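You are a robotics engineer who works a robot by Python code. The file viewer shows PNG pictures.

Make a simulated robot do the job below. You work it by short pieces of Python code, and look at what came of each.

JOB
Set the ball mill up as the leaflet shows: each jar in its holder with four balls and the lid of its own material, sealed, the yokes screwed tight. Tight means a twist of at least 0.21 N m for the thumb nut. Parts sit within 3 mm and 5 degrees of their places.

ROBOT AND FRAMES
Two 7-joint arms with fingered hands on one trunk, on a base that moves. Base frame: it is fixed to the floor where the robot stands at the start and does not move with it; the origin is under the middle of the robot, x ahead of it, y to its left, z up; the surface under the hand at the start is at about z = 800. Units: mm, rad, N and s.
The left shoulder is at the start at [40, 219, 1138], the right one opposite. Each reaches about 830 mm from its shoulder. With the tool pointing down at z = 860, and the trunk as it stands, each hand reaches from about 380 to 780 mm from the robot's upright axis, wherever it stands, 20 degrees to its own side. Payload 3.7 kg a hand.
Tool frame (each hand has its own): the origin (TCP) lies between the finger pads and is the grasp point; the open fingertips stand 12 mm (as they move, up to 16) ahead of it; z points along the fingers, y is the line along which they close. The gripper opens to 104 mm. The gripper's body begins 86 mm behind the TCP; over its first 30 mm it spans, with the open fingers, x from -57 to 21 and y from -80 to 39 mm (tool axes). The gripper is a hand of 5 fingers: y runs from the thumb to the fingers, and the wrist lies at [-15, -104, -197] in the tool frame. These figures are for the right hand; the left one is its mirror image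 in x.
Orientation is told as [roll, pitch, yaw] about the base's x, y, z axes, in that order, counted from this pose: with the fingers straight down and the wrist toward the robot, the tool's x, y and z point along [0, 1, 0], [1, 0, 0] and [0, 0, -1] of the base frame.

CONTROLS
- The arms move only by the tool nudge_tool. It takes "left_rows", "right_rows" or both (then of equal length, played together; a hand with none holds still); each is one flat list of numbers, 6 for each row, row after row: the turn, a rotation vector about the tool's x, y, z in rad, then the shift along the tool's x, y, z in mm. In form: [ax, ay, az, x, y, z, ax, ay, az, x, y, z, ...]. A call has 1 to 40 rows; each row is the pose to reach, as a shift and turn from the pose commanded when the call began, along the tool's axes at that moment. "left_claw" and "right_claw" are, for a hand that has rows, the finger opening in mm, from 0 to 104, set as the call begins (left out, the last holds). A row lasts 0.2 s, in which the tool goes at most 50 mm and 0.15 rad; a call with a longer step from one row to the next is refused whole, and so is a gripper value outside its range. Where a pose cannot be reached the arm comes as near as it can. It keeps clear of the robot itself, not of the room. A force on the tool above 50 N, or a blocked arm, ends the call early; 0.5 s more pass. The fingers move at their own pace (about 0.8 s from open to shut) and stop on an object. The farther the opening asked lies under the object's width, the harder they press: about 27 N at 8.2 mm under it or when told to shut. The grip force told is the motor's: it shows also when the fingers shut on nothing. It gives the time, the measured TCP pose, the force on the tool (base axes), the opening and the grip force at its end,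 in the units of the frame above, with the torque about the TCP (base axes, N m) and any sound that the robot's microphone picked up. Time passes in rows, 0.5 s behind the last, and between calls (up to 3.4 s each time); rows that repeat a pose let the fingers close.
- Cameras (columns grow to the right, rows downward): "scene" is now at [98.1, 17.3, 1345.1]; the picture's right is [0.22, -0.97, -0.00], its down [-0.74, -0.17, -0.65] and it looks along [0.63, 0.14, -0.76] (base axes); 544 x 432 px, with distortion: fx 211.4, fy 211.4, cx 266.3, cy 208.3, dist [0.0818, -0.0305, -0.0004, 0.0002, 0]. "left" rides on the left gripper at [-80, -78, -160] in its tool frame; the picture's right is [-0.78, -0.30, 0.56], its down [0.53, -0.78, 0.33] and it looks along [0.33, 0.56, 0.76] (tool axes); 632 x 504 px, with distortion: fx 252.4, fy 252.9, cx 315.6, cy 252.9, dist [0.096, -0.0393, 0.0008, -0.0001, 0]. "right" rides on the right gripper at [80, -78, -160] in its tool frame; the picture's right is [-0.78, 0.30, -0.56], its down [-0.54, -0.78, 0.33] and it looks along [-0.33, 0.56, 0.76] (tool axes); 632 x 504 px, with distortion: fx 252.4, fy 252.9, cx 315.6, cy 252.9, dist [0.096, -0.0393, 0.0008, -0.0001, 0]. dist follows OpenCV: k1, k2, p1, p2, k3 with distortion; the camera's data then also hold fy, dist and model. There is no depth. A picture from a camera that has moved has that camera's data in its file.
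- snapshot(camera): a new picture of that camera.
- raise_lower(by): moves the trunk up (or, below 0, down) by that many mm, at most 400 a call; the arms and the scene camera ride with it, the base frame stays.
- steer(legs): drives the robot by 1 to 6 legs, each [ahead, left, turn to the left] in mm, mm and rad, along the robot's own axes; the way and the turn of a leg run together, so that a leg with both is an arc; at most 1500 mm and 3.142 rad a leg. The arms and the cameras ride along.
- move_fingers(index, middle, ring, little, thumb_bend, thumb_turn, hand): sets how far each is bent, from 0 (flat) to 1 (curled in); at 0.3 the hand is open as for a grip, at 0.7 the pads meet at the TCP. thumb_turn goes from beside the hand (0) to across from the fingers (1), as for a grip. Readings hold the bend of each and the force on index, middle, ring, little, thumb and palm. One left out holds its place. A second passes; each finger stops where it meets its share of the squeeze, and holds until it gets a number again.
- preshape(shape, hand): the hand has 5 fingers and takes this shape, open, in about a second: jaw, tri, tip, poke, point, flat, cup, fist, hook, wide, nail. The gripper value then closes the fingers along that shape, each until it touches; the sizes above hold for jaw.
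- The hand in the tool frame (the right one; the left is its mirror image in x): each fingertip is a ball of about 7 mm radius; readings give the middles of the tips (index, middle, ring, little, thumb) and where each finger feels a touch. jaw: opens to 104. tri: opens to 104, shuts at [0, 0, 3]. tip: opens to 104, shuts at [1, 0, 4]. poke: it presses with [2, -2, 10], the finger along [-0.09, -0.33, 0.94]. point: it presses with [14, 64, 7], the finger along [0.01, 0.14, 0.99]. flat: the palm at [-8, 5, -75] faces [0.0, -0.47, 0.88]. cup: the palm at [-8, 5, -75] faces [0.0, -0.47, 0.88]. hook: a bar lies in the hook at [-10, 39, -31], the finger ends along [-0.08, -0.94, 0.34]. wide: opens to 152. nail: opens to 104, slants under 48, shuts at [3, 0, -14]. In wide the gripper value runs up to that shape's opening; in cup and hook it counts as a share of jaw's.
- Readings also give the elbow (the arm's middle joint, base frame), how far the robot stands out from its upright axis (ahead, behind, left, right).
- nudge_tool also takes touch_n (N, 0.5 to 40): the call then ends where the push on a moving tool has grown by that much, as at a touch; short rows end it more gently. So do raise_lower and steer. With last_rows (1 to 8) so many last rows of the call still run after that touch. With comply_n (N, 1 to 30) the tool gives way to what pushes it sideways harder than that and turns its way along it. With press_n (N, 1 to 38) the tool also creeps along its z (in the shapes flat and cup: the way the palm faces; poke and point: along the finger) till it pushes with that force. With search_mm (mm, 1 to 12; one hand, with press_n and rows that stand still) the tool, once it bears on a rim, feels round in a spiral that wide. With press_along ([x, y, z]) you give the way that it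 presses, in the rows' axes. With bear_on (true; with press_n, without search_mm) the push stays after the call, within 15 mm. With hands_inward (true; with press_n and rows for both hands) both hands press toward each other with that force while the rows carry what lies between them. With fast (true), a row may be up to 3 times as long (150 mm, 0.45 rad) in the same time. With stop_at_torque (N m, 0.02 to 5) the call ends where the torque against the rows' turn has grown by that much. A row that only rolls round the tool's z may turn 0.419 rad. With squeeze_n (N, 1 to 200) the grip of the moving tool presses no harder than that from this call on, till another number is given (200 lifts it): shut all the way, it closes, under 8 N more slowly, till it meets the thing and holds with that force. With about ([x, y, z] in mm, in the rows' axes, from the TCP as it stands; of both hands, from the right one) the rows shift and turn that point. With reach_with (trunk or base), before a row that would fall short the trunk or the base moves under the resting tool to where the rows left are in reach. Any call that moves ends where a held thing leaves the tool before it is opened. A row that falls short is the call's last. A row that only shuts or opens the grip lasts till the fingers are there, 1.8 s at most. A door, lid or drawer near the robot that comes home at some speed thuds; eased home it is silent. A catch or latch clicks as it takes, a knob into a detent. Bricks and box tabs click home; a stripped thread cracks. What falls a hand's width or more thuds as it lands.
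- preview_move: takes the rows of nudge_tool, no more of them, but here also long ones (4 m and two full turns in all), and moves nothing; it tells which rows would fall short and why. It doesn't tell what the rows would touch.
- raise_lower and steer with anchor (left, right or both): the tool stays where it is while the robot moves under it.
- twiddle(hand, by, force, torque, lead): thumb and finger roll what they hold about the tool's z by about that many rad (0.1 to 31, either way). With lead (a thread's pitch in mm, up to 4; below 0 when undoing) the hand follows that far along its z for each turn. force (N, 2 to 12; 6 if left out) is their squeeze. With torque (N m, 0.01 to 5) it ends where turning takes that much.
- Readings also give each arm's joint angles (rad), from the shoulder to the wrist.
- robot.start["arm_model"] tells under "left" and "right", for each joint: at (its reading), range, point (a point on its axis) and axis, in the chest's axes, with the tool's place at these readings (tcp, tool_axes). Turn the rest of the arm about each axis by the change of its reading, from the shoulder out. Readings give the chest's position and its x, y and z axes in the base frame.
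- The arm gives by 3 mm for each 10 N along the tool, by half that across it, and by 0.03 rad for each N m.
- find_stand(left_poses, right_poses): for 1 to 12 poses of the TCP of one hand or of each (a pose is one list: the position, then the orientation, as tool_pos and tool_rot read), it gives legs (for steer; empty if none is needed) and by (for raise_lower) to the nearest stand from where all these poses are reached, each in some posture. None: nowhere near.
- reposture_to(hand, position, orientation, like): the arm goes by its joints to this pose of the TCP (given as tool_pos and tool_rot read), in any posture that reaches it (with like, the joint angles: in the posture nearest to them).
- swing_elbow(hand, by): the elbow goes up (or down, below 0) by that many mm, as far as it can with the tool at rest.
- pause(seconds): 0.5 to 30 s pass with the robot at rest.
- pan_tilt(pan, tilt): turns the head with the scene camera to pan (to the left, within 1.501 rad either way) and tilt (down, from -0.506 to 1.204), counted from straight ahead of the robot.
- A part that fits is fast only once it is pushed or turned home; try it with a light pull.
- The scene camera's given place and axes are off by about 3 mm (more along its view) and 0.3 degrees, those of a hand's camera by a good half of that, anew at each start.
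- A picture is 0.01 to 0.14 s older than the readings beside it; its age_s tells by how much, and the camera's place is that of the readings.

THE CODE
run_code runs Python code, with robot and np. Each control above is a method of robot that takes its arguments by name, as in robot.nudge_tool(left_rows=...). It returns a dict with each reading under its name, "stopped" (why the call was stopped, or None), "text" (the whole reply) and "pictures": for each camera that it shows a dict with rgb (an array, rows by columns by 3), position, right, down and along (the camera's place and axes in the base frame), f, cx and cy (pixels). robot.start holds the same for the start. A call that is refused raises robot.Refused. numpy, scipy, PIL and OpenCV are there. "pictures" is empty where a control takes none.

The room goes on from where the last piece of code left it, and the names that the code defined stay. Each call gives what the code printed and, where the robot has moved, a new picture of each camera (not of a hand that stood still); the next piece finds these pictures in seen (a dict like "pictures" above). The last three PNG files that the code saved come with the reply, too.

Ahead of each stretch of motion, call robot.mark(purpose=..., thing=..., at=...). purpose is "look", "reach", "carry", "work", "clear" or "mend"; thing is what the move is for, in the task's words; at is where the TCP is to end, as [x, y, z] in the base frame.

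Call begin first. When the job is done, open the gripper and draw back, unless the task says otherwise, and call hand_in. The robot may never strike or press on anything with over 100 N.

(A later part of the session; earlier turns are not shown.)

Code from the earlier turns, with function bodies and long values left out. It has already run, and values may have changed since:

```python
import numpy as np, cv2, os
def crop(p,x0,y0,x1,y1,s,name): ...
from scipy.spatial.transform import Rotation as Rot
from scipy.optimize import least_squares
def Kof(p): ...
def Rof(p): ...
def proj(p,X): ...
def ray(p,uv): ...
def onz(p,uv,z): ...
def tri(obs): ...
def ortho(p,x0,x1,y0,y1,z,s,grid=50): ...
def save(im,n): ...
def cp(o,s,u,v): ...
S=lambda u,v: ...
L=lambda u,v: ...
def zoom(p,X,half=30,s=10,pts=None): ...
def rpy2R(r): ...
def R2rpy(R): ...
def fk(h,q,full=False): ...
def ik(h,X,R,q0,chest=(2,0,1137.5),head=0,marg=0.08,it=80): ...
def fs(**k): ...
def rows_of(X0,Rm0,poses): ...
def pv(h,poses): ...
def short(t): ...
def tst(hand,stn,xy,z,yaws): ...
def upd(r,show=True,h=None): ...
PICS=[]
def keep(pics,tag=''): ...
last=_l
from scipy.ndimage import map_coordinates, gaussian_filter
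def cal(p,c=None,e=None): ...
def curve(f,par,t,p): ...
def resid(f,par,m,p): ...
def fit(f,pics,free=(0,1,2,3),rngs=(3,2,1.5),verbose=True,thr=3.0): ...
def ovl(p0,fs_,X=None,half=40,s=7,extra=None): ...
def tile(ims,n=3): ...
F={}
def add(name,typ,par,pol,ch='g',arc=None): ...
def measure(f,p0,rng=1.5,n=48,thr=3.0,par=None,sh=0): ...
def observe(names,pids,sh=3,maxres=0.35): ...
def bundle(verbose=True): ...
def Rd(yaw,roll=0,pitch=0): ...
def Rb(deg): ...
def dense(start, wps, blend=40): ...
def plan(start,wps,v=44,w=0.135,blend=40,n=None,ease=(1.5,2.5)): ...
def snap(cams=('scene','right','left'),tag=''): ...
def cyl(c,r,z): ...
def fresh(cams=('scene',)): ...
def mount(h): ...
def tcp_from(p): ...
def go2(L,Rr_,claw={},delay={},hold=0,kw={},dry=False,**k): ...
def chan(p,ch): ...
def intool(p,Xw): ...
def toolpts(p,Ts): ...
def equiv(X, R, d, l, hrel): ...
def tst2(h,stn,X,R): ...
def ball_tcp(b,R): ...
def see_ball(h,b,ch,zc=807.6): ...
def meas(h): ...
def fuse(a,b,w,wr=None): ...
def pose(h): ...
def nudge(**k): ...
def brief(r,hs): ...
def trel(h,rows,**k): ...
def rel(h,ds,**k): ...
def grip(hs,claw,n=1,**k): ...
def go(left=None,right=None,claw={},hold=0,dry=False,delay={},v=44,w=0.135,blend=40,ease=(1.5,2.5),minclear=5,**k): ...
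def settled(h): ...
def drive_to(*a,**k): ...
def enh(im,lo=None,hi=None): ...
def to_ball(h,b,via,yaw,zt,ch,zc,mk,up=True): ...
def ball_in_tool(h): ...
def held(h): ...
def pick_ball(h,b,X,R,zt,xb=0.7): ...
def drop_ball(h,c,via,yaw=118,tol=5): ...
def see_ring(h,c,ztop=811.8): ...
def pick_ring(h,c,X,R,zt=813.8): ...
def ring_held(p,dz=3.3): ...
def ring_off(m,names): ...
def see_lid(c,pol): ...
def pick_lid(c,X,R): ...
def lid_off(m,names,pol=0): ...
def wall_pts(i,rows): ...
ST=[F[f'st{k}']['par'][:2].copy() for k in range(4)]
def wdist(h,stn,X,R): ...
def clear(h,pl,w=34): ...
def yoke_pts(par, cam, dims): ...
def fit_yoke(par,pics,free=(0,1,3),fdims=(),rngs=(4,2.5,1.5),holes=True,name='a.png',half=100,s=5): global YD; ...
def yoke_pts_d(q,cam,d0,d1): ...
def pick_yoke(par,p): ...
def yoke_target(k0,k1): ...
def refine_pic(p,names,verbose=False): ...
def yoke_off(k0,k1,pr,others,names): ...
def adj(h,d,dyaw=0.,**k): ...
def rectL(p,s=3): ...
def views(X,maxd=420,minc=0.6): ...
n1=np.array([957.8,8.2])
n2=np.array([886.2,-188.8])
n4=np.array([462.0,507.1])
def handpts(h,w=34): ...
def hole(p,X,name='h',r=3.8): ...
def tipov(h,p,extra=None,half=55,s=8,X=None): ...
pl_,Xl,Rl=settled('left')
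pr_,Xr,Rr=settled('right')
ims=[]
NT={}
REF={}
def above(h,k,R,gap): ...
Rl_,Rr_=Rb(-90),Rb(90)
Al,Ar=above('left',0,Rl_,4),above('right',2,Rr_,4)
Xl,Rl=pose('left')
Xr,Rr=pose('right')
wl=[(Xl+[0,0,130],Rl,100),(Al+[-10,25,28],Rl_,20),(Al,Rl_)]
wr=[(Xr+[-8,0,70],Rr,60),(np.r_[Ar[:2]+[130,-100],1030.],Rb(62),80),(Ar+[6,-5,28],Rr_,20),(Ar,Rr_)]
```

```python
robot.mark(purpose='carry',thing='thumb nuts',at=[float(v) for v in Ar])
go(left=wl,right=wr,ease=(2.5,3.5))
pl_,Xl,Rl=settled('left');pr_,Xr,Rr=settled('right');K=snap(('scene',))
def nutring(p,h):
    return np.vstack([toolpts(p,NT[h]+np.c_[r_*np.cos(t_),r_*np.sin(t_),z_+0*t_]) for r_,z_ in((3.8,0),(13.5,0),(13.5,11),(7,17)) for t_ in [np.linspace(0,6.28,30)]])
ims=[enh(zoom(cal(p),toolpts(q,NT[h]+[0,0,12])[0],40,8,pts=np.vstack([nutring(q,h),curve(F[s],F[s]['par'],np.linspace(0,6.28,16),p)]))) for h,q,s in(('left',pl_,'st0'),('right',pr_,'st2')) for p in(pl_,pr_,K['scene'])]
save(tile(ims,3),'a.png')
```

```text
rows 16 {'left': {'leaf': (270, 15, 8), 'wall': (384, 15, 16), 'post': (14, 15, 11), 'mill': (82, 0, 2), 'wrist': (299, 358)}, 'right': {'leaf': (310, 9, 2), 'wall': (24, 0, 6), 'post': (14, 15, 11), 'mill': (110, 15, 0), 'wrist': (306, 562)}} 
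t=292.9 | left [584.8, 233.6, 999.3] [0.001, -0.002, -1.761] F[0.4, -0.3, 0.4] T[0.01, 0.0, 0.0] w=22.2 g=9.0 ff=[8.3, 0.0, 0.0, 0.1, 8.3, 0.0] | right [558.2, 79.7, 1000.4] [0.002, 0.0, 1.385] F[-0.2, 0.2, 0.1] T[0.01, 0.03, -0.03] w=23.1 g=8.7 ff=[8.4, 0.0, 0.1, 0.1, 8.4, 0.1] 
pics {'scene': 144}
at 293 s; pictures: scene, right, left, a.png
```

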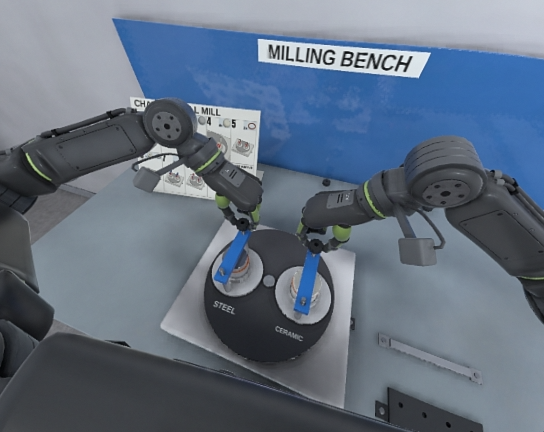

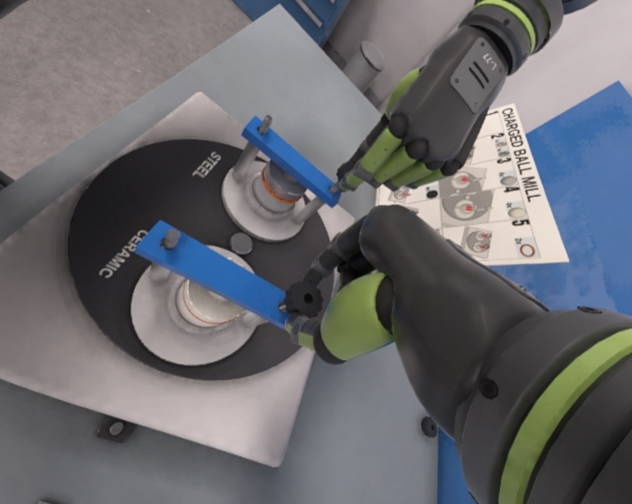

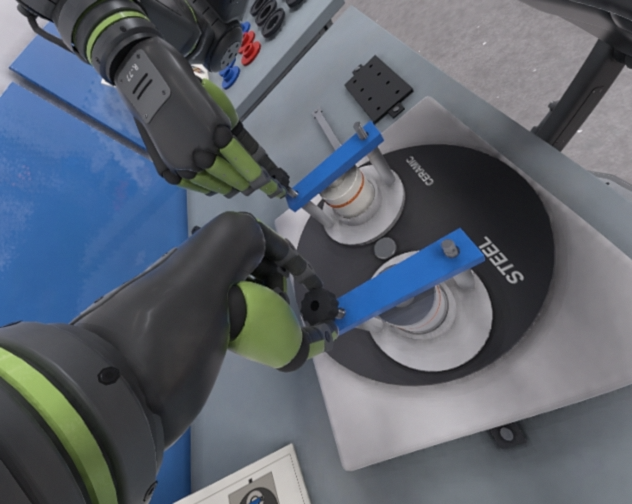

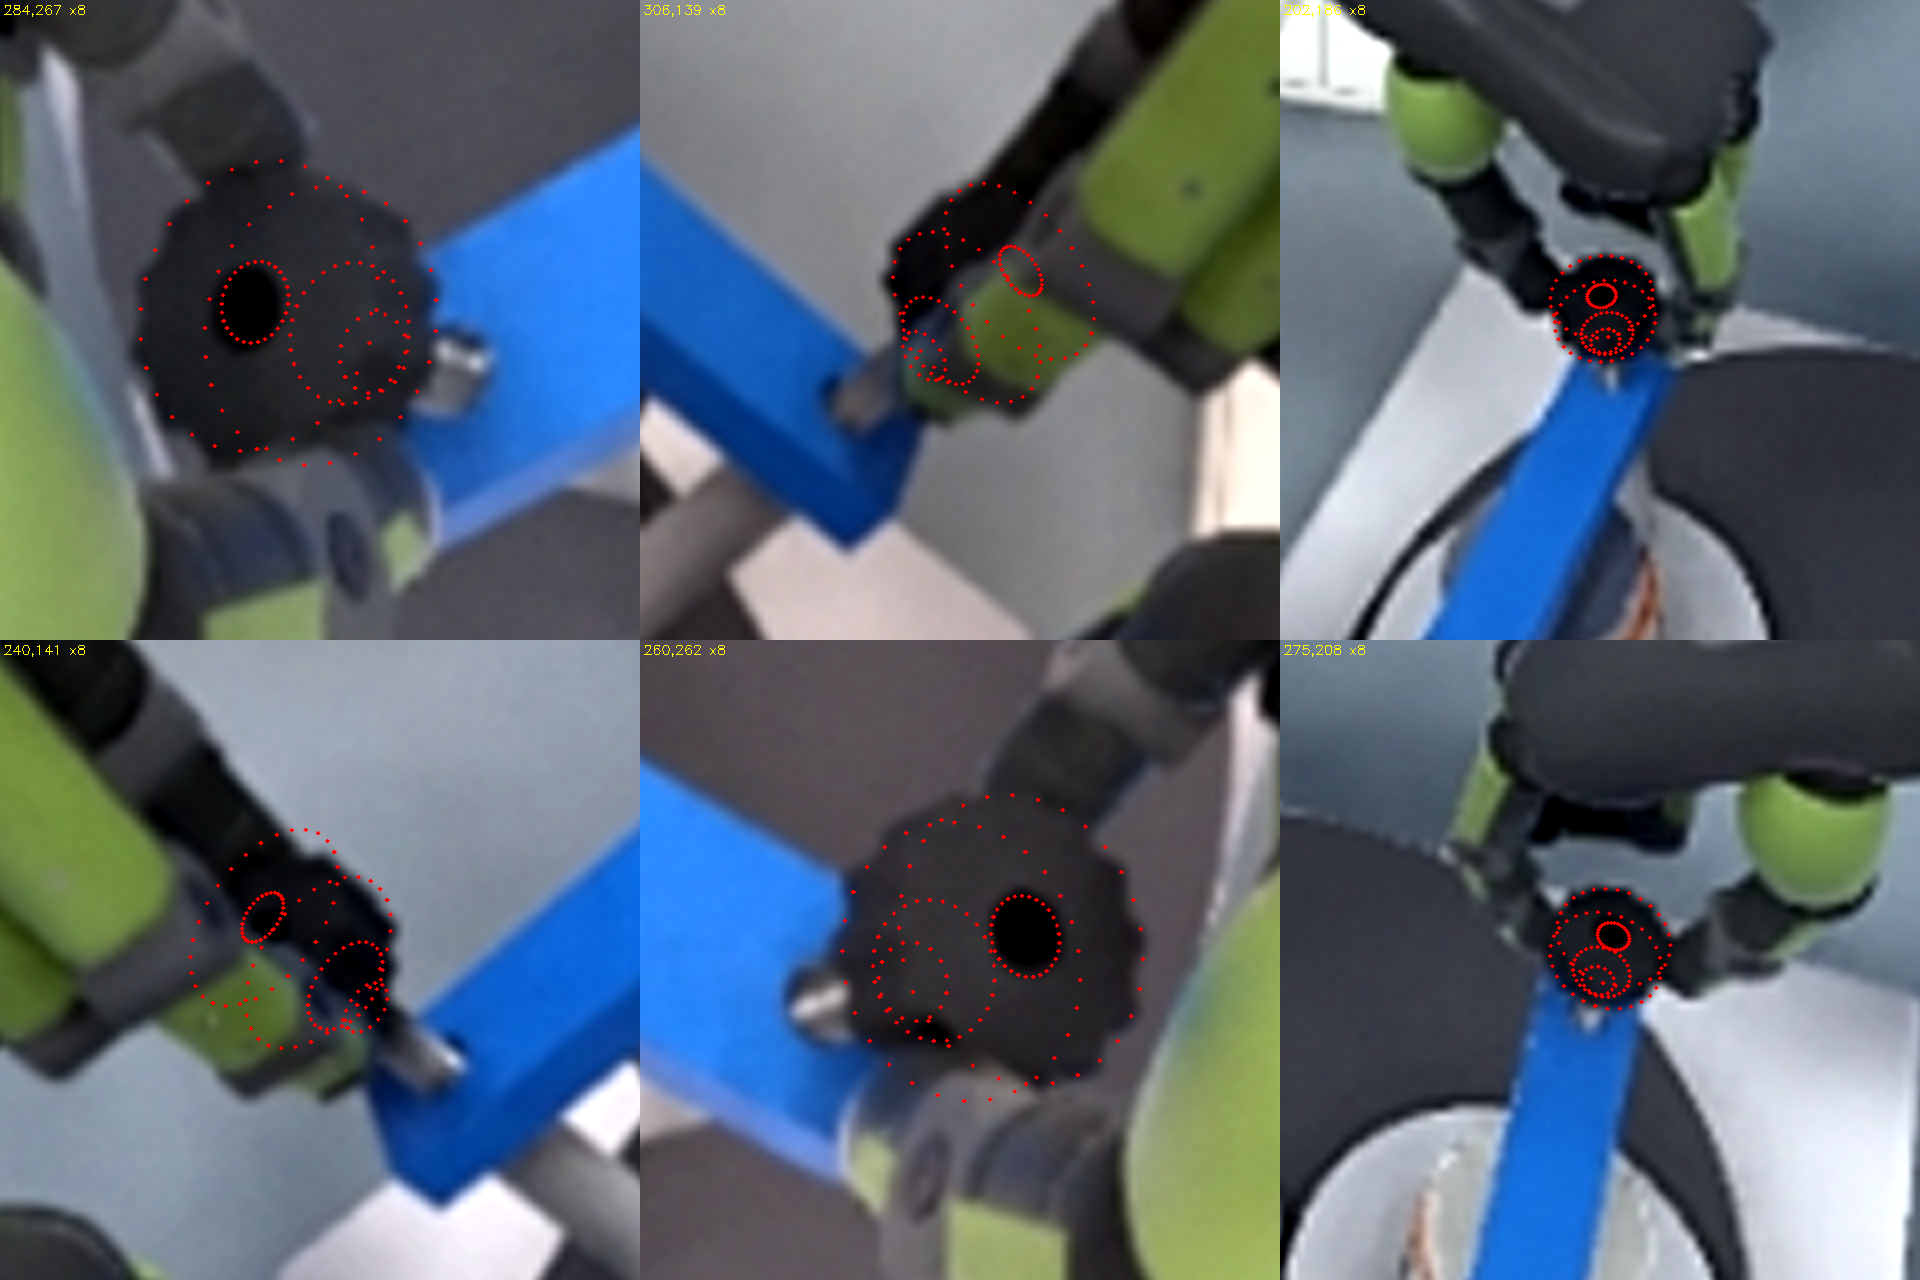

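```python
NS=np.array([12.9,1.3,11.5,2.0])  # valley r, rib height, head height, sharpness
def nut_pts(par,S,nz=7,nt=144):
    th=np.arange(nt)*2*np.pi/nt
    r=S[0]+S[1]*((1+np.cos(12*(th-par[5])))/2)**S[3]
    Rm=Rot.from_rotvec([par[3],par[4],0]).as_matrix()
    return [par[:3]+np.c_[r*np.cos(th),r*np.sin(th),-z+0*th]@Rm.T for z in np.linspace(0,S[2],nz)],Rm
def nut_rho(par,S,q,c,al):
    L,Rm=nut_pts(par,S);uv=proj(q,np.vstack(L)).reshape(len(L),-1,2)-c
    o=[]
    for u in uv:
        a=np.arctan2(u[:,1],u[:,0]);o.append(np.interp(al,a,np.hypot(*u.T),period=2*np.pi))
    return np.max(o,0)
def nut_meas(par,S,p,rg,n=96,thr=7):
    q=cal(p);L,Rm=nut_pts(par,S);c=proj(q,par[:3]-Rm[:,2]*S[2]/2)[0];al=np.arange(n)*2*np.pi/n-np.pi
    rho=nut_rho(par,S,q,c,al);s=np.arange(-rg-.5,rg+.51,0.1)
    P=c+np.c_[np.cos(al),np.sin(al)][:,None]*(rho[:,None]+s)[...,None]
    g=gaussian_filter(p['rgb'].astype(float).mean(2),0.4)
    v=map_coordinates(g,[P[...,1],P[...,0]],order=3,mode='nearest');d=v[:,10:]-v[:,:-10];i=d.argmax(1);ss=s[5:-5]
    ok=(d.max(1)>thr)&(i>0)&(i<len(ss)-1)
    if p['cam']!='scene' and p.get('mask',True):
        ft=p.get('tips')
        if ft is not None:
            for t in toolpts(p,ft):
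                u=proj(q,t)[0];rr=7.5*q['f']/((t-q['position'])@q['along'])*1.25
                ok&=np.linalg.norm(P[:,len(s)//2]-u,axis=1)>rr
    return dict(q=q,c=c,al=al[ok],rho=(rho+ss[i])[ok],p=p)
def nut_fit(par,pics,S=None,free=(0,1,2,3,4,5),fitS=False,rngs=(2.5,1.5,1.2),prior=None,holes=None,phase=True,verbose=True):
    S=NS.copy() if S is None else S.copy();par=np.array(par,float);free=list(free)
    for it,rg in enumerate(rngs):
        ms=[nut_meas(par,S,p,rg) for p in pics]
        fh=dict(type='circle',par=np.r_[par[:3],3.87],pol=1,ch='g',arc=None)
        hm=[(m,cal(p)) for p in (pics if holes is None else holes) for m in [measure(fh,p,rg,thr=2)] if m]
        def fun(x,par=par):
            a=par.copy();a[free]=x[:len(free)];s_=x[len(free):] if fitS else S
            o=[nut_rho(a,s_,m['q'],m['c'],m['al'])-m['rho'] for m in ms]+[resid(fh,np.r_[a[:3],3.87],m,q) for m,q in hm]
            if prior is not None:o.append(prior(a))
            return np.concatenate(o)
        best=None
        for ph in (np.arange(4)*np.pi/24 if (it==0 and phase) else [par[5]]):
            a=par.copy();a[5]=ph
            r=least_squares(fun,np.r_[a[free],S if fitS else []],loss='cauchy',f_scale=0.3,x_scale=np.r_[np.array([1,1,1,.05,.05,.05])[free],[1]*4 if fitS else []])
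            if best is None or r.cost<best.cost:best=r
        par[free]=best.x[:len(free)]
        if fitS:S=best.x[len(free):]
    if verbose:print('nut',par[:3],'tilt',np.degrees(par[3:5]),'ph',np.degrees(par[5])%30,S if fitS else '',[(m['p']['id'],len(m['al']),np.median(abs(nut_rho(par,S,m['q'],m['c'],m['al'])-m['rho'])).round(2)) for m in ms],len(hm))
    return par,S
def nut_ov(par,p,S=None,half=36,s=9,extra=None):
    S=NS if S is None else S;q=cal(p);L,Rm=nut_pts(par,S,nz=2,nt=72);t=np.linspace(0,6.28,24)
    pts=np.vstack(L+[par[:3]+np.c_[3.87*np.cos(t),3.87*np.sin(t),0*t]@Rm.T]+([extra] if extra is not None else []))
    return zoom(dict(q,rgb=enh(p['rgb'],0,170)),par[:3]-[0,0,8],half,s,pts)
ims=[]
for i,n in((133,n4),(134,n2),(134,n1),(136,[461.24,508.61]),(139,[885.53,-189.14]),(139,n1)):
    a,S=nut_fit(np.r_[n,817.5,0,0,0],[PICS[i]],free=(0,1,5),fitS=True);ims.append(nut_ov(a,PICS[i],S))
save(tile(ims,3),'a.png')
```

```text
nut [462.37 507.44 817.5 ] tilt [0. 0.] ph 15.416378924519218 [13.17  1.28 12.31  1.62] [(133, 96, np.float64(0.17))] 1
nut [ 886.45 -189.03  817.5 ] tilt [0. 0.] ph 4.328739048418735 [13.22  1.47 12.41  2.07] [(134, 96, np.float64(0.2))] 1
nut [957.53   8.09 817.5 ] tilt [0. 0.] ph 5.183185058720226 [13.04  1.79 12.21  2.11] [(134, 96, np.float64(0.24))] 1
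nut [461.12 508.71 817.5 ] tilt [0. 0.] ph 15.647731198024154 [12.91  1.36 12.13  1.21] [(136, 84, np.float64(0.2))] 1
nut [ 885.4  -188.99  817.5 ] tilt [0. 0.] ph 19.442389737360834 [14.78 -1.81 12.09  0.52] [(139, 96, np.float64(0.18))] 1
code110:4: RuntimeWarning: overflow encountered in power
  r=S[0]+S[1]*((1+np.cos(12*(th-par[5])))/2)**S[3]
code110:6: RuntimeWarning: invalid value encountered in matmul
  return [par[:3]+np.c_[r*np.cos(th),r*np.sin(th),-z+0*th]@Rm.T for z in np.linspace(0,S[2],nz)],Rm
nut [955.89   6.55 817.5 ] tilt [0. 0.] ph 2.905054609838351 [12.73  1.82 12.59  1.48] [(139, 83, np.float64(0.39))] 1
at 293 s; pictures: a.png
```

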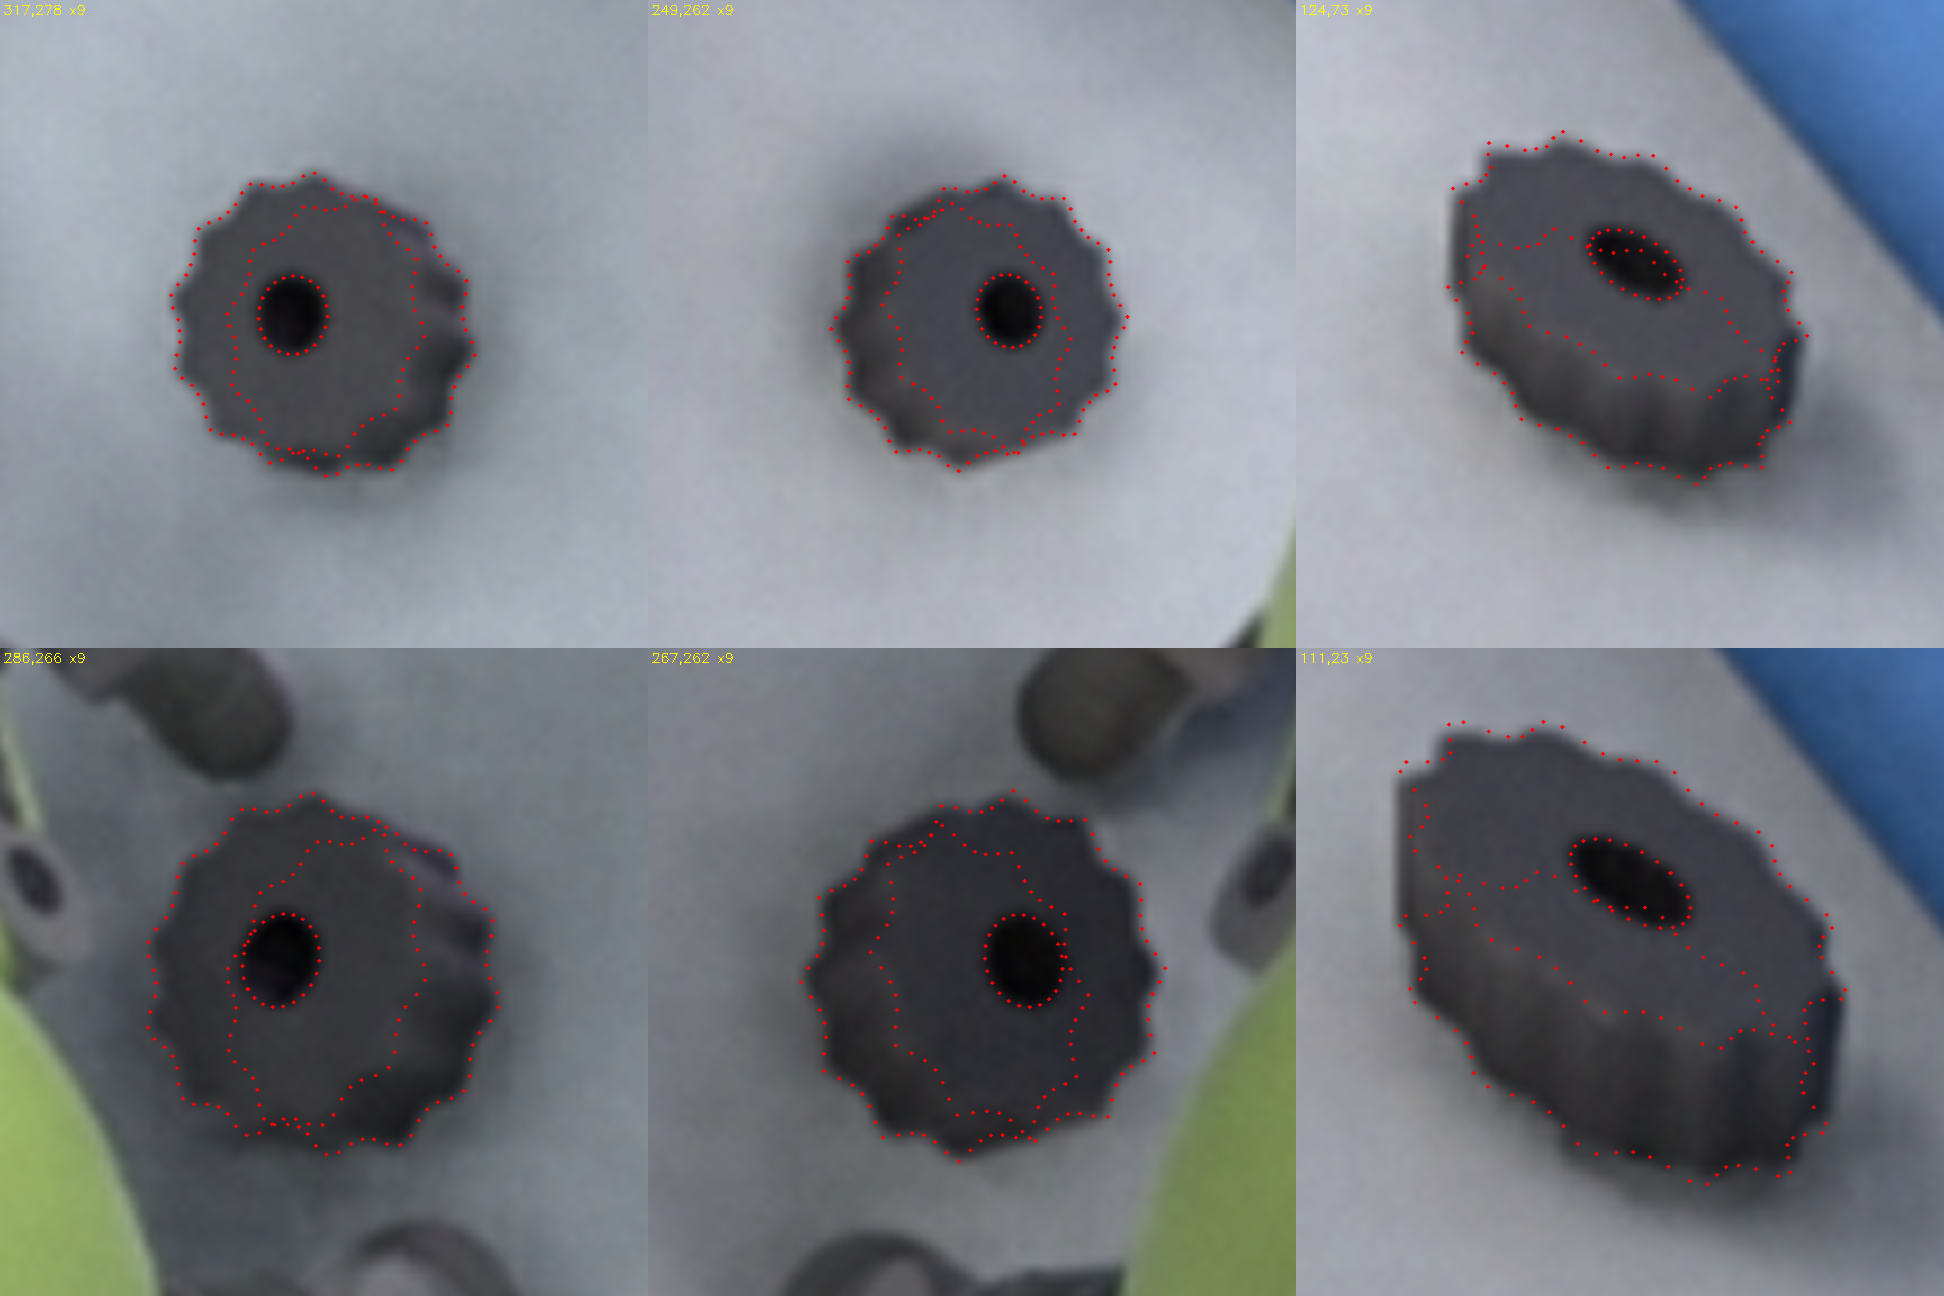

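```python
NS=np.array([13.05,1.45,12.2,1.8])
MILL=['plS','plC','hub','disc']
def nut_off(h,k,p,others,names=MILL,ref=True):
    ft=np.array(last[h+'_fingertips']);p['tips']=[ft[0],ft[4]]
    if ref:
        for q in [p]+others: refine_pic(q,names,True)
    # nut as it was in the camera's frame when gripped
    q0=cal(REF[h]);Hc=Rof(q0)@(toolpts(REF[h],NT[h])[0]-q0['position']);q=cal(p);H=q['position']+Rof(q).T@Hc
    dep=np.linalg.norm(Hc)
    pr=lambda a:np.r_[(np.linalg.norm(a[:3]-q['position'])-dep)/0.7,a[3:5]/0.08]
    a,_=nut_fit(np.r_[H,0,0,0],[p]+[o for o in others if o['cam']=='scene'],prior=pr,holes=[p])
    Rm=Rot.from_rotvec([a[3],a[4],0]).as_matrix();b=a[:3]-17*Rm[:,2]
    off=ST[k]-b[:2];print(h,'pred top',H,'bottom',b,'gap',b[2]-980.2,'stud-bottom',off,'stud-top',ST[k]-a[:2],'tcp',tcp_from(p)[0])
    t=np.linspace(0,6.28,16);ex=np.vstack([np.c_[ST[k][0]+4*np.cos(t),ST[k][1]+4*np.sin(t),z+0*t] for z in(980.2,962.5)])
    return off,a,[nut_ov(a,o,extra=ex,half=32,s=10) for o in [p]+others]
for h,i,n in(('left',140,[460.53,507.86]),('right',141,[883.49,-189.24])):
    PICS[i]['tips']=[[0,18,4],[0,-19.7,2.7]]
    a,_=nut_fit(np.r_[n,817.5,0,0,0],[PICS[i]],free=(0,1,3,4,5))
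ol,al,i1=nut_off('left',0,pl_,[pr_,K['scene']]);orr,ar,i2=nut_off('right',2,pr_,[pl_,K['scene']],ref=False)
save(tile(i1+i2,3),'a.png')
```

```text
nut [460.55 507.86 817.5 ] tilt [2.13 1.92] ph 14.966355898752106  [(140, 61, np.float64(0.2))] 1
nut [ 883.47 -189.25  817.5 ] tilt [2.81 1.33] ph 4.95420346349574  [(141, 62, np.float64(0.13))] 1
left [ 1.22 -0.07 -1.    0.18 -0.28  0.19] [('plS', 27, np.float64(0.08)), ('plC', 35, np.float64(0.2)), ('hub', 48, np.float64(0.18)), ('disc', 34, np.float64(0.08))]
right [ 0.59  0.36  0.36  2.4  -0.48  0.57] [('plS', 35, np.float64(0.16)), ('plC', 28, np.float64(0.09)), ('hub', 48, np.float64(0.22)), ('disc', 37, np.float64(0.15))]
scene [-0.13  0.17  0.02  0.27  0.05  0.16] [('plS', 37, np.float64(0.09)), ('plC', 42, np.float64(0.09)), ('hub', 48, np.float64(0.1)), ('disc', 40, np.float64(0.16))]
nut [588.37 234.24 999.9 ] tilt [0.71 1.4 ] ph 10.433312517026287  [(142, 61, np.float64(0.21)), (144, 85, np.float64(0.11))] 1
left pred top [ 586.58  235.08 1001.46] bottom [587.96 234.45 982.9 ] gap 2.7014973842689187 stud-bottom [-0.27  1.26] stud-top [-0.69  1.47] tcp [ 585.81  233.24 1000.04]
nut [ 557.7    79.5  1001.34] tilt [-0.91  2.54] ph 14.209906863982857  [(143, 62, np.float64(0.18)), (144, 84, np.float64(0.15))] 1
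right pred top [ 557.06   78.7  1002.4 ] bottom [556.95  79.23 984.36] gap 4.159738093274427 stud-bottom [ 0.01 -0.09] stud-top [-0.74 -0.36] tcp [ 558.2    80.87 1000.16]
at 293 s; pictures: a.png
```

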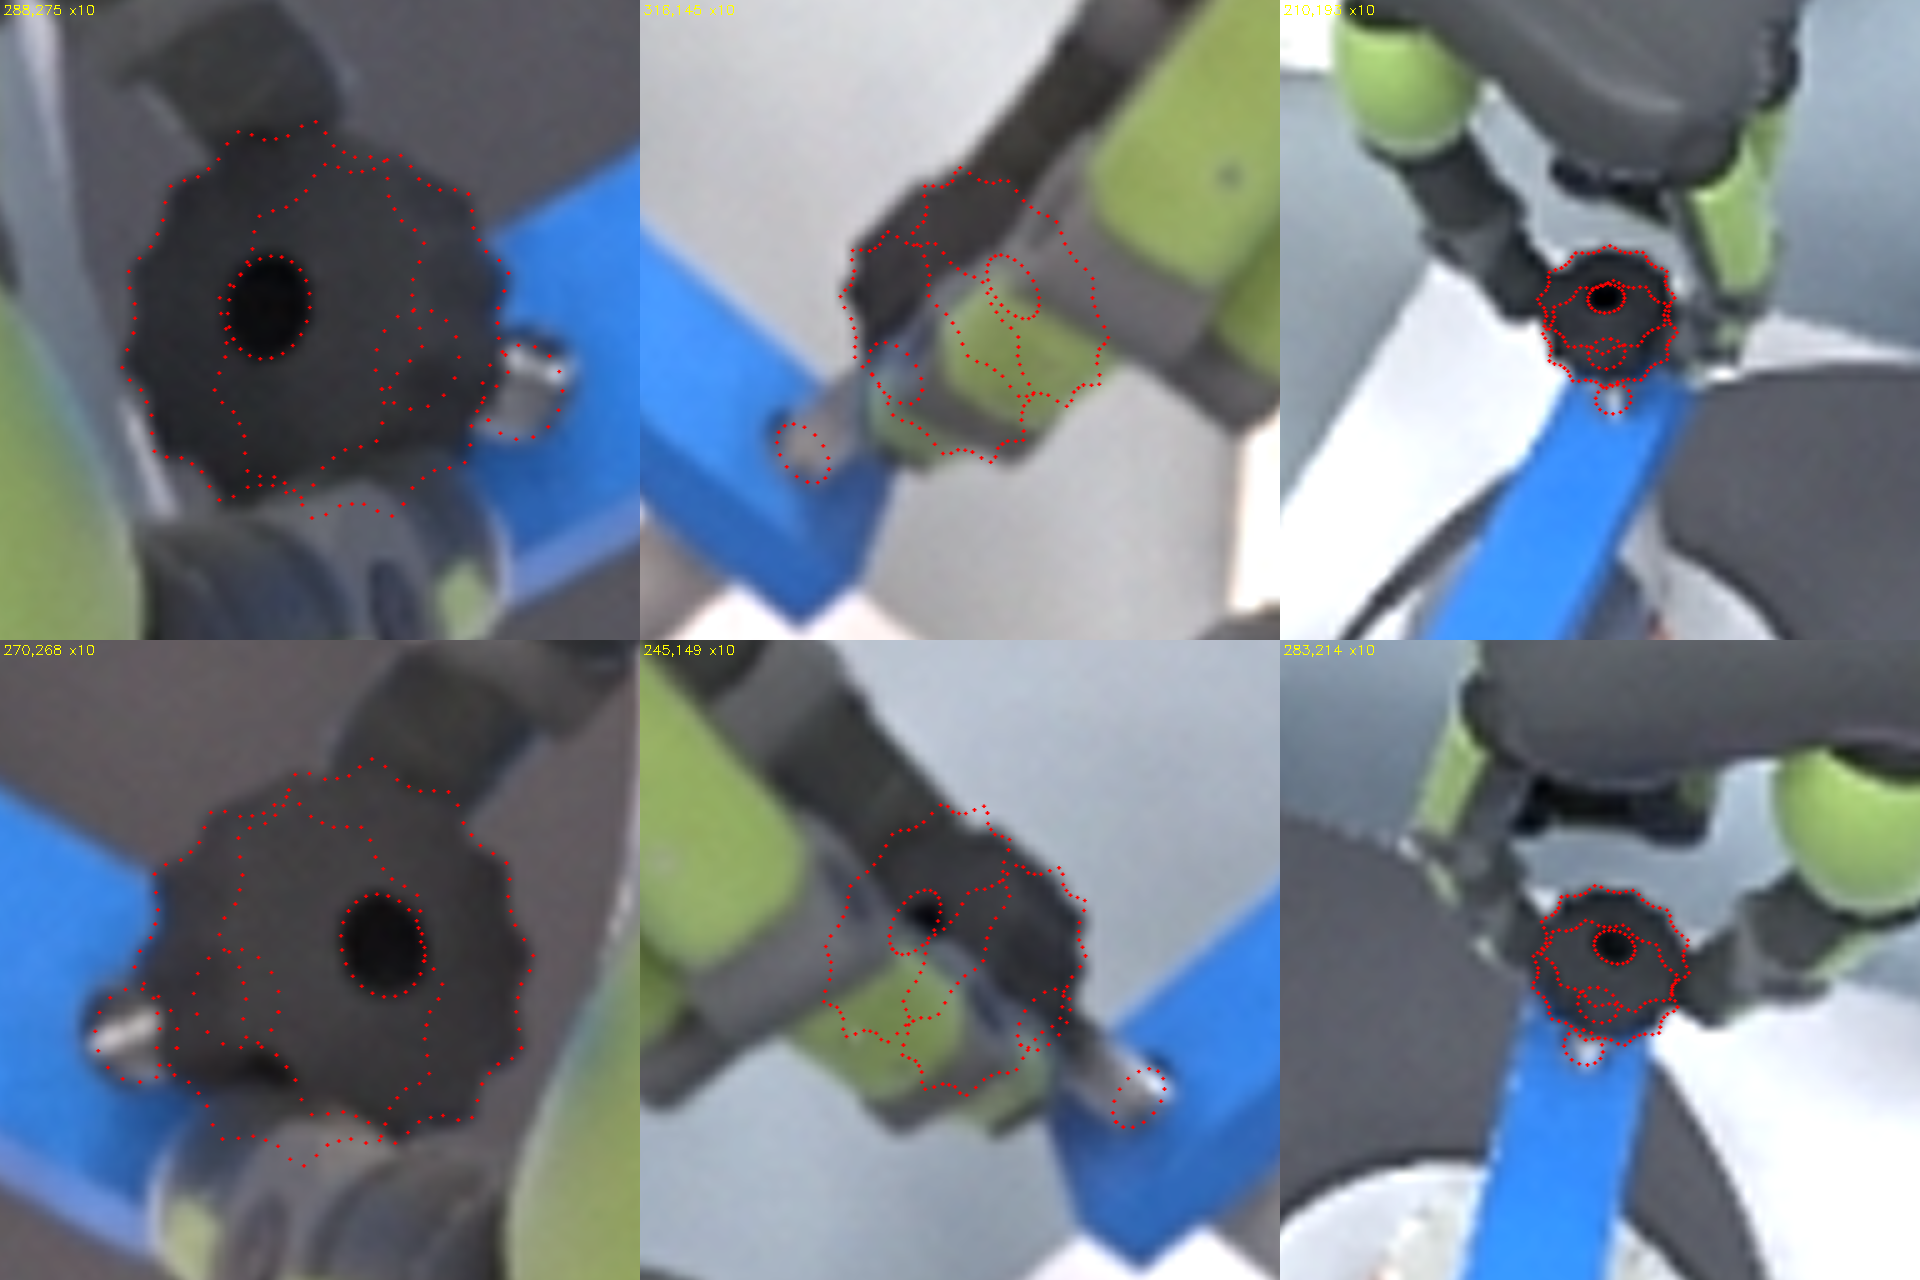

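```python
robot.mark(purpose='carry',thing='thumb nut for the ceramic yoke, far stud',at=[558.2,80.8,992])
ks=(1.5,3,4,5,6,7,8,9,10)
Rl=pose('left')[1];Rr=pose('right')[1]
lr=[v for k in ks for v in np.r_[0,0,0,Rl.T@np.array([-0.15,0.85,0])]]
rr=[v for k in ks for v in np.r_[0,0,0,Rr.T@np.array([-0.1,-0.1,-k])]]
r=brief(nudge(left_rows=[float(v) for v in lr],right_rows=[float(v) for v in rr],touch_n=2),['left','right'])
pl_,Xl,Rl=settled('left');pr_,Xr,Rr=settled('right');K=snap(('scene',))
ol,al,i1=nut_off('left',0,pl_,[pr_,K['scene']]);orr,ar,i2=nut_off('right',2,pr_,[pl_,K['scene']],ref=False)
save(tile(i1+i2,3),'a.png')
```

```text
t=295.0 | left [584.5, 235.1, 999.9] [0.001, -0.002, -1.761] F[1.0, -0.4, -0.1] T[-0.03, -0.01, 0.04] w=22.7 g=9.3 ff=[8.0, 0.1, 0.0, 0.0, 8.1, 0.1] | right [557.5, 79.0, 989.7] [0.002, 0.002, 1.385] F[0.0, -0.3, -0.2] T[0.0, -0.01, -0.01] w=23.2 g=9.0 ff=[8.4, 0.0, 0.0, 0.0, 8.6, 0.1] 
pics {'scene': 147}
left [ 1.63  0.5   0.37  0.37 -0.46 -0.51] [('plS', 24, np.float64(0.12)), ('plC', 33, np.float64(0.2)), ('hub', 48, np.float64(0.19)), ('disc', 34, np.float64(0.09))]
right [ 0.54 -1.9  -0.03 -0.2   0.12 -0.08] [('plS', 33, np.float64(0.19)), ('plC', 23, np.float64(0.08)), ('hub', 48, np.float64(0.15)), ('disc', 33, np.float64(0.12))]
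scene [-0.09  0.16  0.02  0.22 -0.04  0.09] [('plS', 37, np.float64(0.07)), ('plC', 41, np.float64(0.08)), ('hub', 48, np.float64(0.09)), ('disc', 41, np.float64(0.15))]
nut [587.61 235.84 999.94] tilt [0.82 2.52] ph 12.947882515583432  [(145, 60, np.float64(0.16)), (147, 85, np.float64(0.11))] 1
left pred top [ 586.64  236.23 1001.48] bottom [586.86 236.08 982.95] gap 2.753744088905819 stud-bottom [ 0.83 -0.38] stud-top [ 0.08 -0.13] tcp [ 585.72  234.45 1000.59]
nut [557.59  79.28 990.44] tilt [-0.36  3.28] ph 15.0723019643169  [(146, 61, np.float64(0.29)), (147, 82, np.float64(0.19))] 1
right pred top [556.7   78.33 991.96] bottom [556.61  79.18 973.47] gap -6.728015609171052 stud-bottom [ 0.34 -0.04] stud-top [-0.63 -0.14] tcp [558.54  79.34 989.34]
at 295 s; pictures: scene, right, a.png
```

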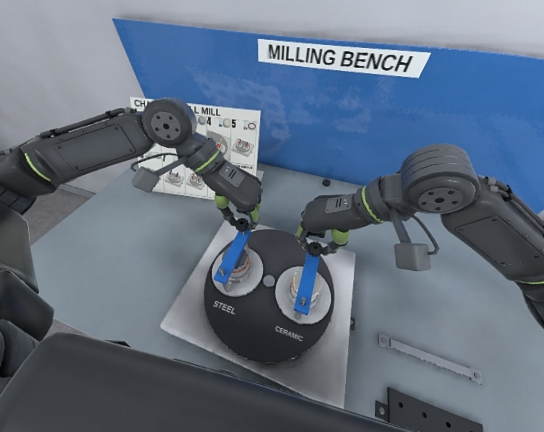

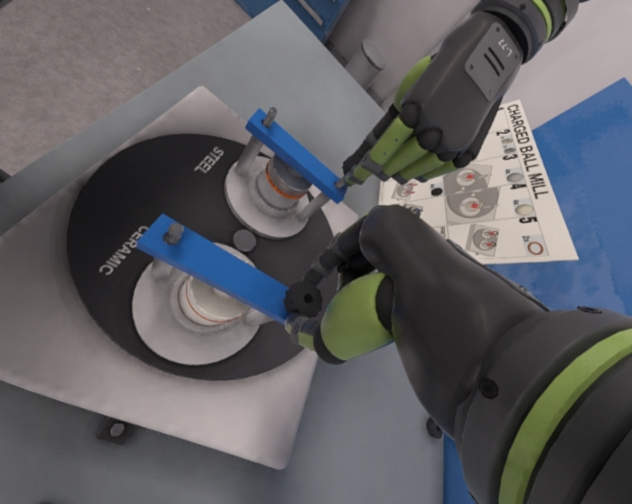

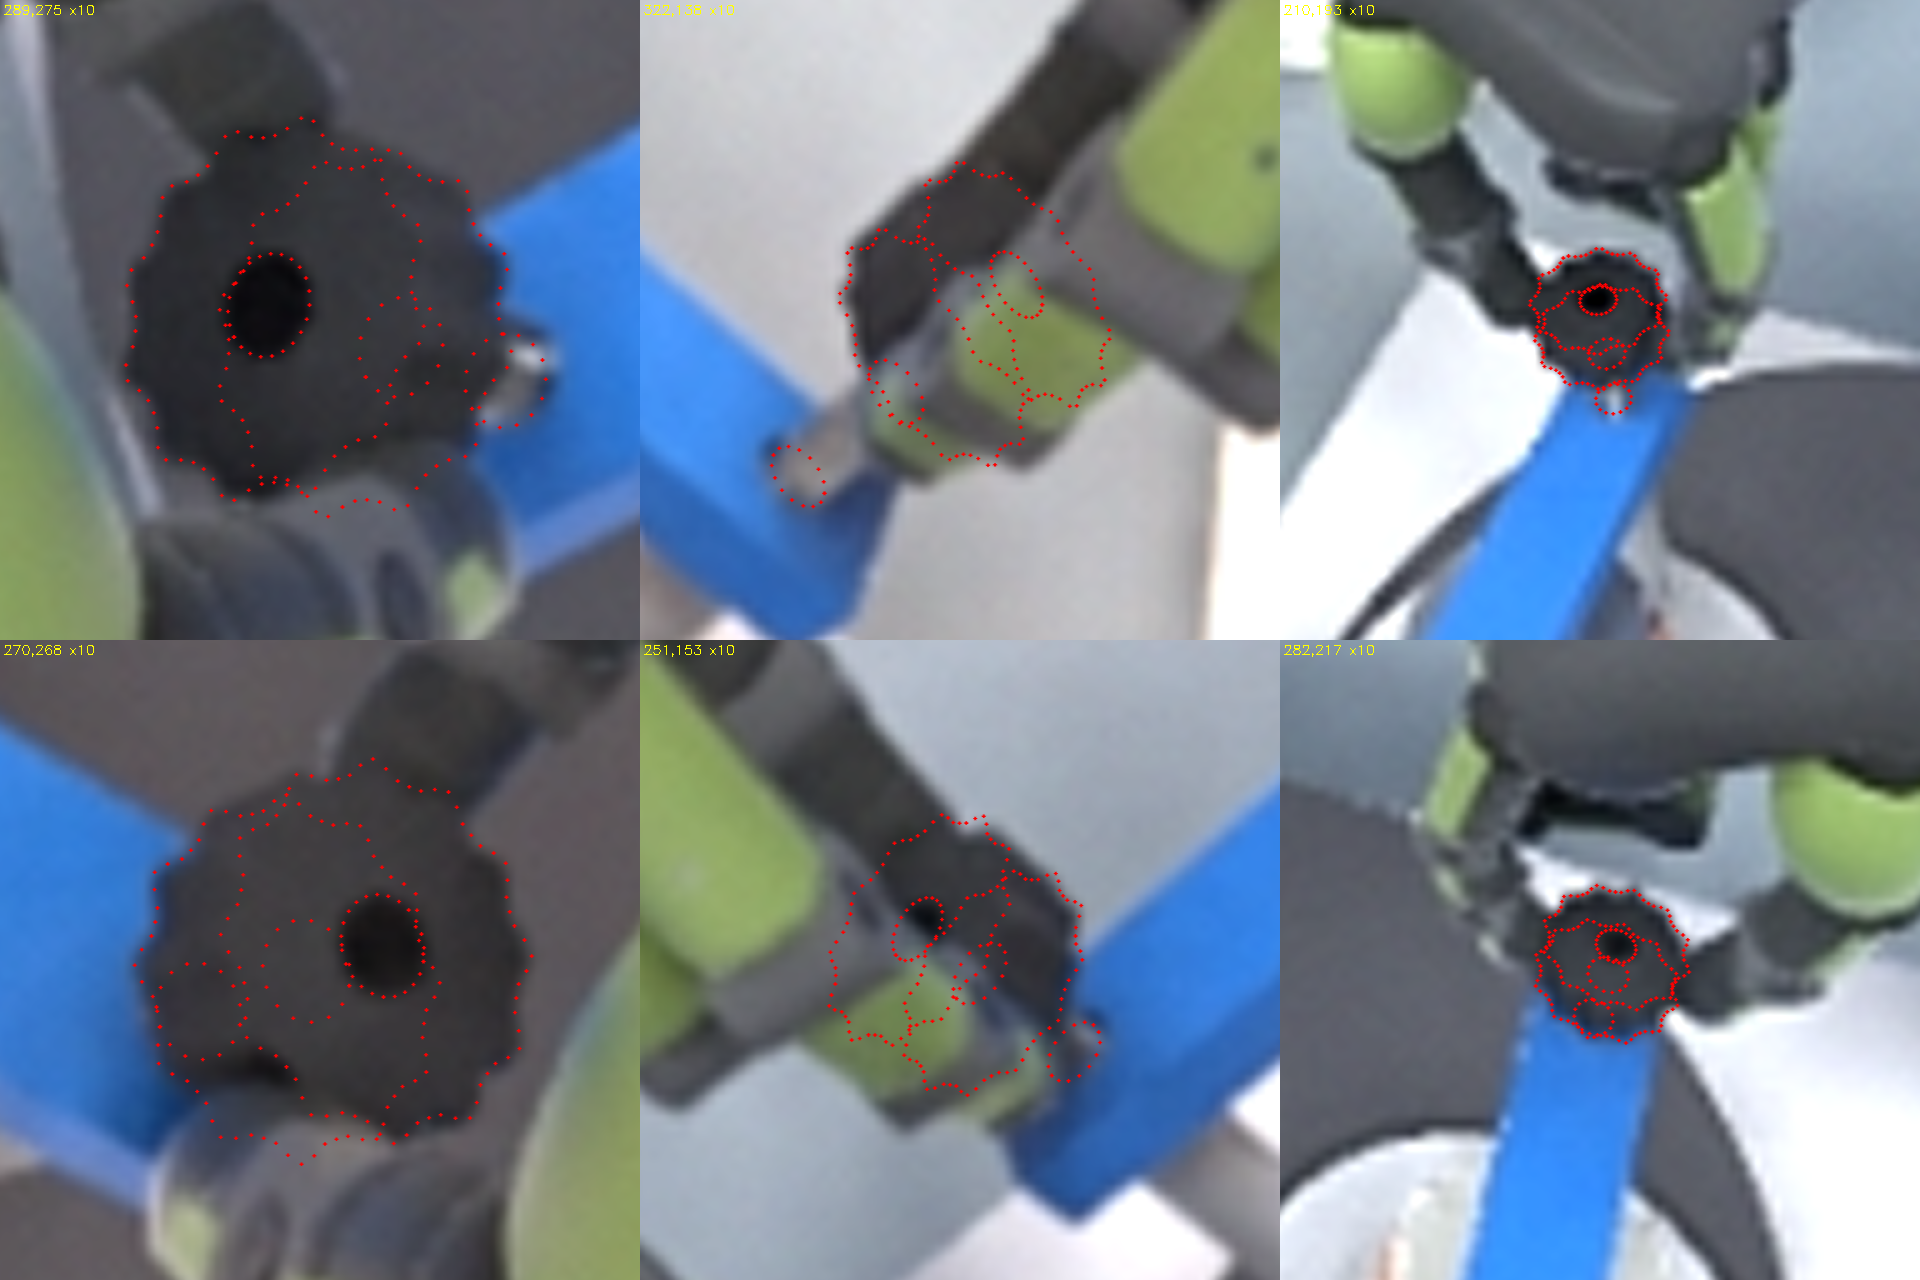

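```python
robot.mark(purpose='carry',thing='thumb nuts on the far studs',at=[558.2,79.5,981])
kl=(1.5,3,4.5,6,8,10,12,13.5,15,16.5,18,19.5);kr=np.arange(1,13)*1.0
Rl=pose('left')[1];Rr=pose('right')[1]
lr=[v for k in kl for v in np.r_[0,0,0,Rl.T@np.array([0.4,-0.25,-k])]]
rr=[v for k in kr for v in np.r_[0,0,0,Rr.T@np.array([0,0,-k])]]
r=brief(nudge(left_rows=[float(v) for v in lr],right_rows=[float(v) for v in rr],touch_n=2),['left','right'])
pl_,Xl,Rl=settled('left');pr_,Xr,Rr=settled('right');K=snap(('scene',))
ol,al,i1=nut_off('left',0,pl_,[pr_,K['scene']]);orr,ar,i2=nut_off('right',2,pr_,[pl_,K['scene']],ref=False)
save(tile(i1+i2,3),'a.png')
```

```text
t=296.8 STOP[stopped in row 7 (right hand): the force on the tool changed by as much as was asked; the commanded pose now l] | left [585.3, 235.0, 991.3] [0.001, -0.002, -1.761] F[0.0, -0.4, -0.9] T[0.02, -0.04, 0.01] w=22.7 g=9.0 ff=[8.2, 0.0, 0.1, 0.0, 8.2, 0.0] | right [559.4, 79.1, 983.6] [0.002, 0.0, 1.385] F[-1.2, 0.5, 0.0] T[0.0, 0.02, -0.03] w=23.2 g=8.5 ff=[8.4, 0.1, 0.0, 0.1, 8.9, 0.0] 
pics {'scene': 150}
left [ 0.92  1.42 -0.79  0.76 -0.33 -0.2 ] [('plS', 26, np.float64(0.09)), ('plC', 33, np.float64(0.16)), ('hub', 48, np.float64(0.17)), ('disc', 34, np.float64(0.09))]
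right [ 1.43 -1.55 -0.85 -0.15  0.39  0.31] [('plS', 31, np.float64(0.16)), ('plC', 22, np.float64(0.09)), ('hub', 48, np.float64(0.17)), ('disc', 27, np.float64(0.16))]
scene [-0.    0.16  0.12  0.42 -0.07  0.02] [('plS', 38, np.float64(0.1)), ('plC', 42, np.float64(0.09)), ('hub', 48, np.float64(0.11)), ('disc', 40, np.float64(0.11))]
nut [587.04 235.61 992.25] tilt [-0.11  0.81] ph 13.462012881556316  [(148, 59, np.float64(0.2)), (150, 85, np.float64(0.1))] 1
left pred top [586.02 236.06 993.96] bottom [586.8  235.58 975.25] gap -4.950441815463705 stud-bottom [0.89 0.13] stud-top [0.65 0.09] tcp [584.72 233.86 992.73]
nut [556.85  78.59 985.31] tilt [0.71 1.61] ph 14.399882832735832  [(149, 60, np.float64(0.2)), (150, 79, np.float64(0.1))] 1
right pred top [556.75  78.04 986.3 ] bottom [556.37  78.8  968.31] gap -11.885271546563445 stud-bottom [0.58 0.34] stud-top [0.11 0.55] tcp [558.44  79.28 983.35]
at 297 s; pictures: scene, right, left, a.png
```

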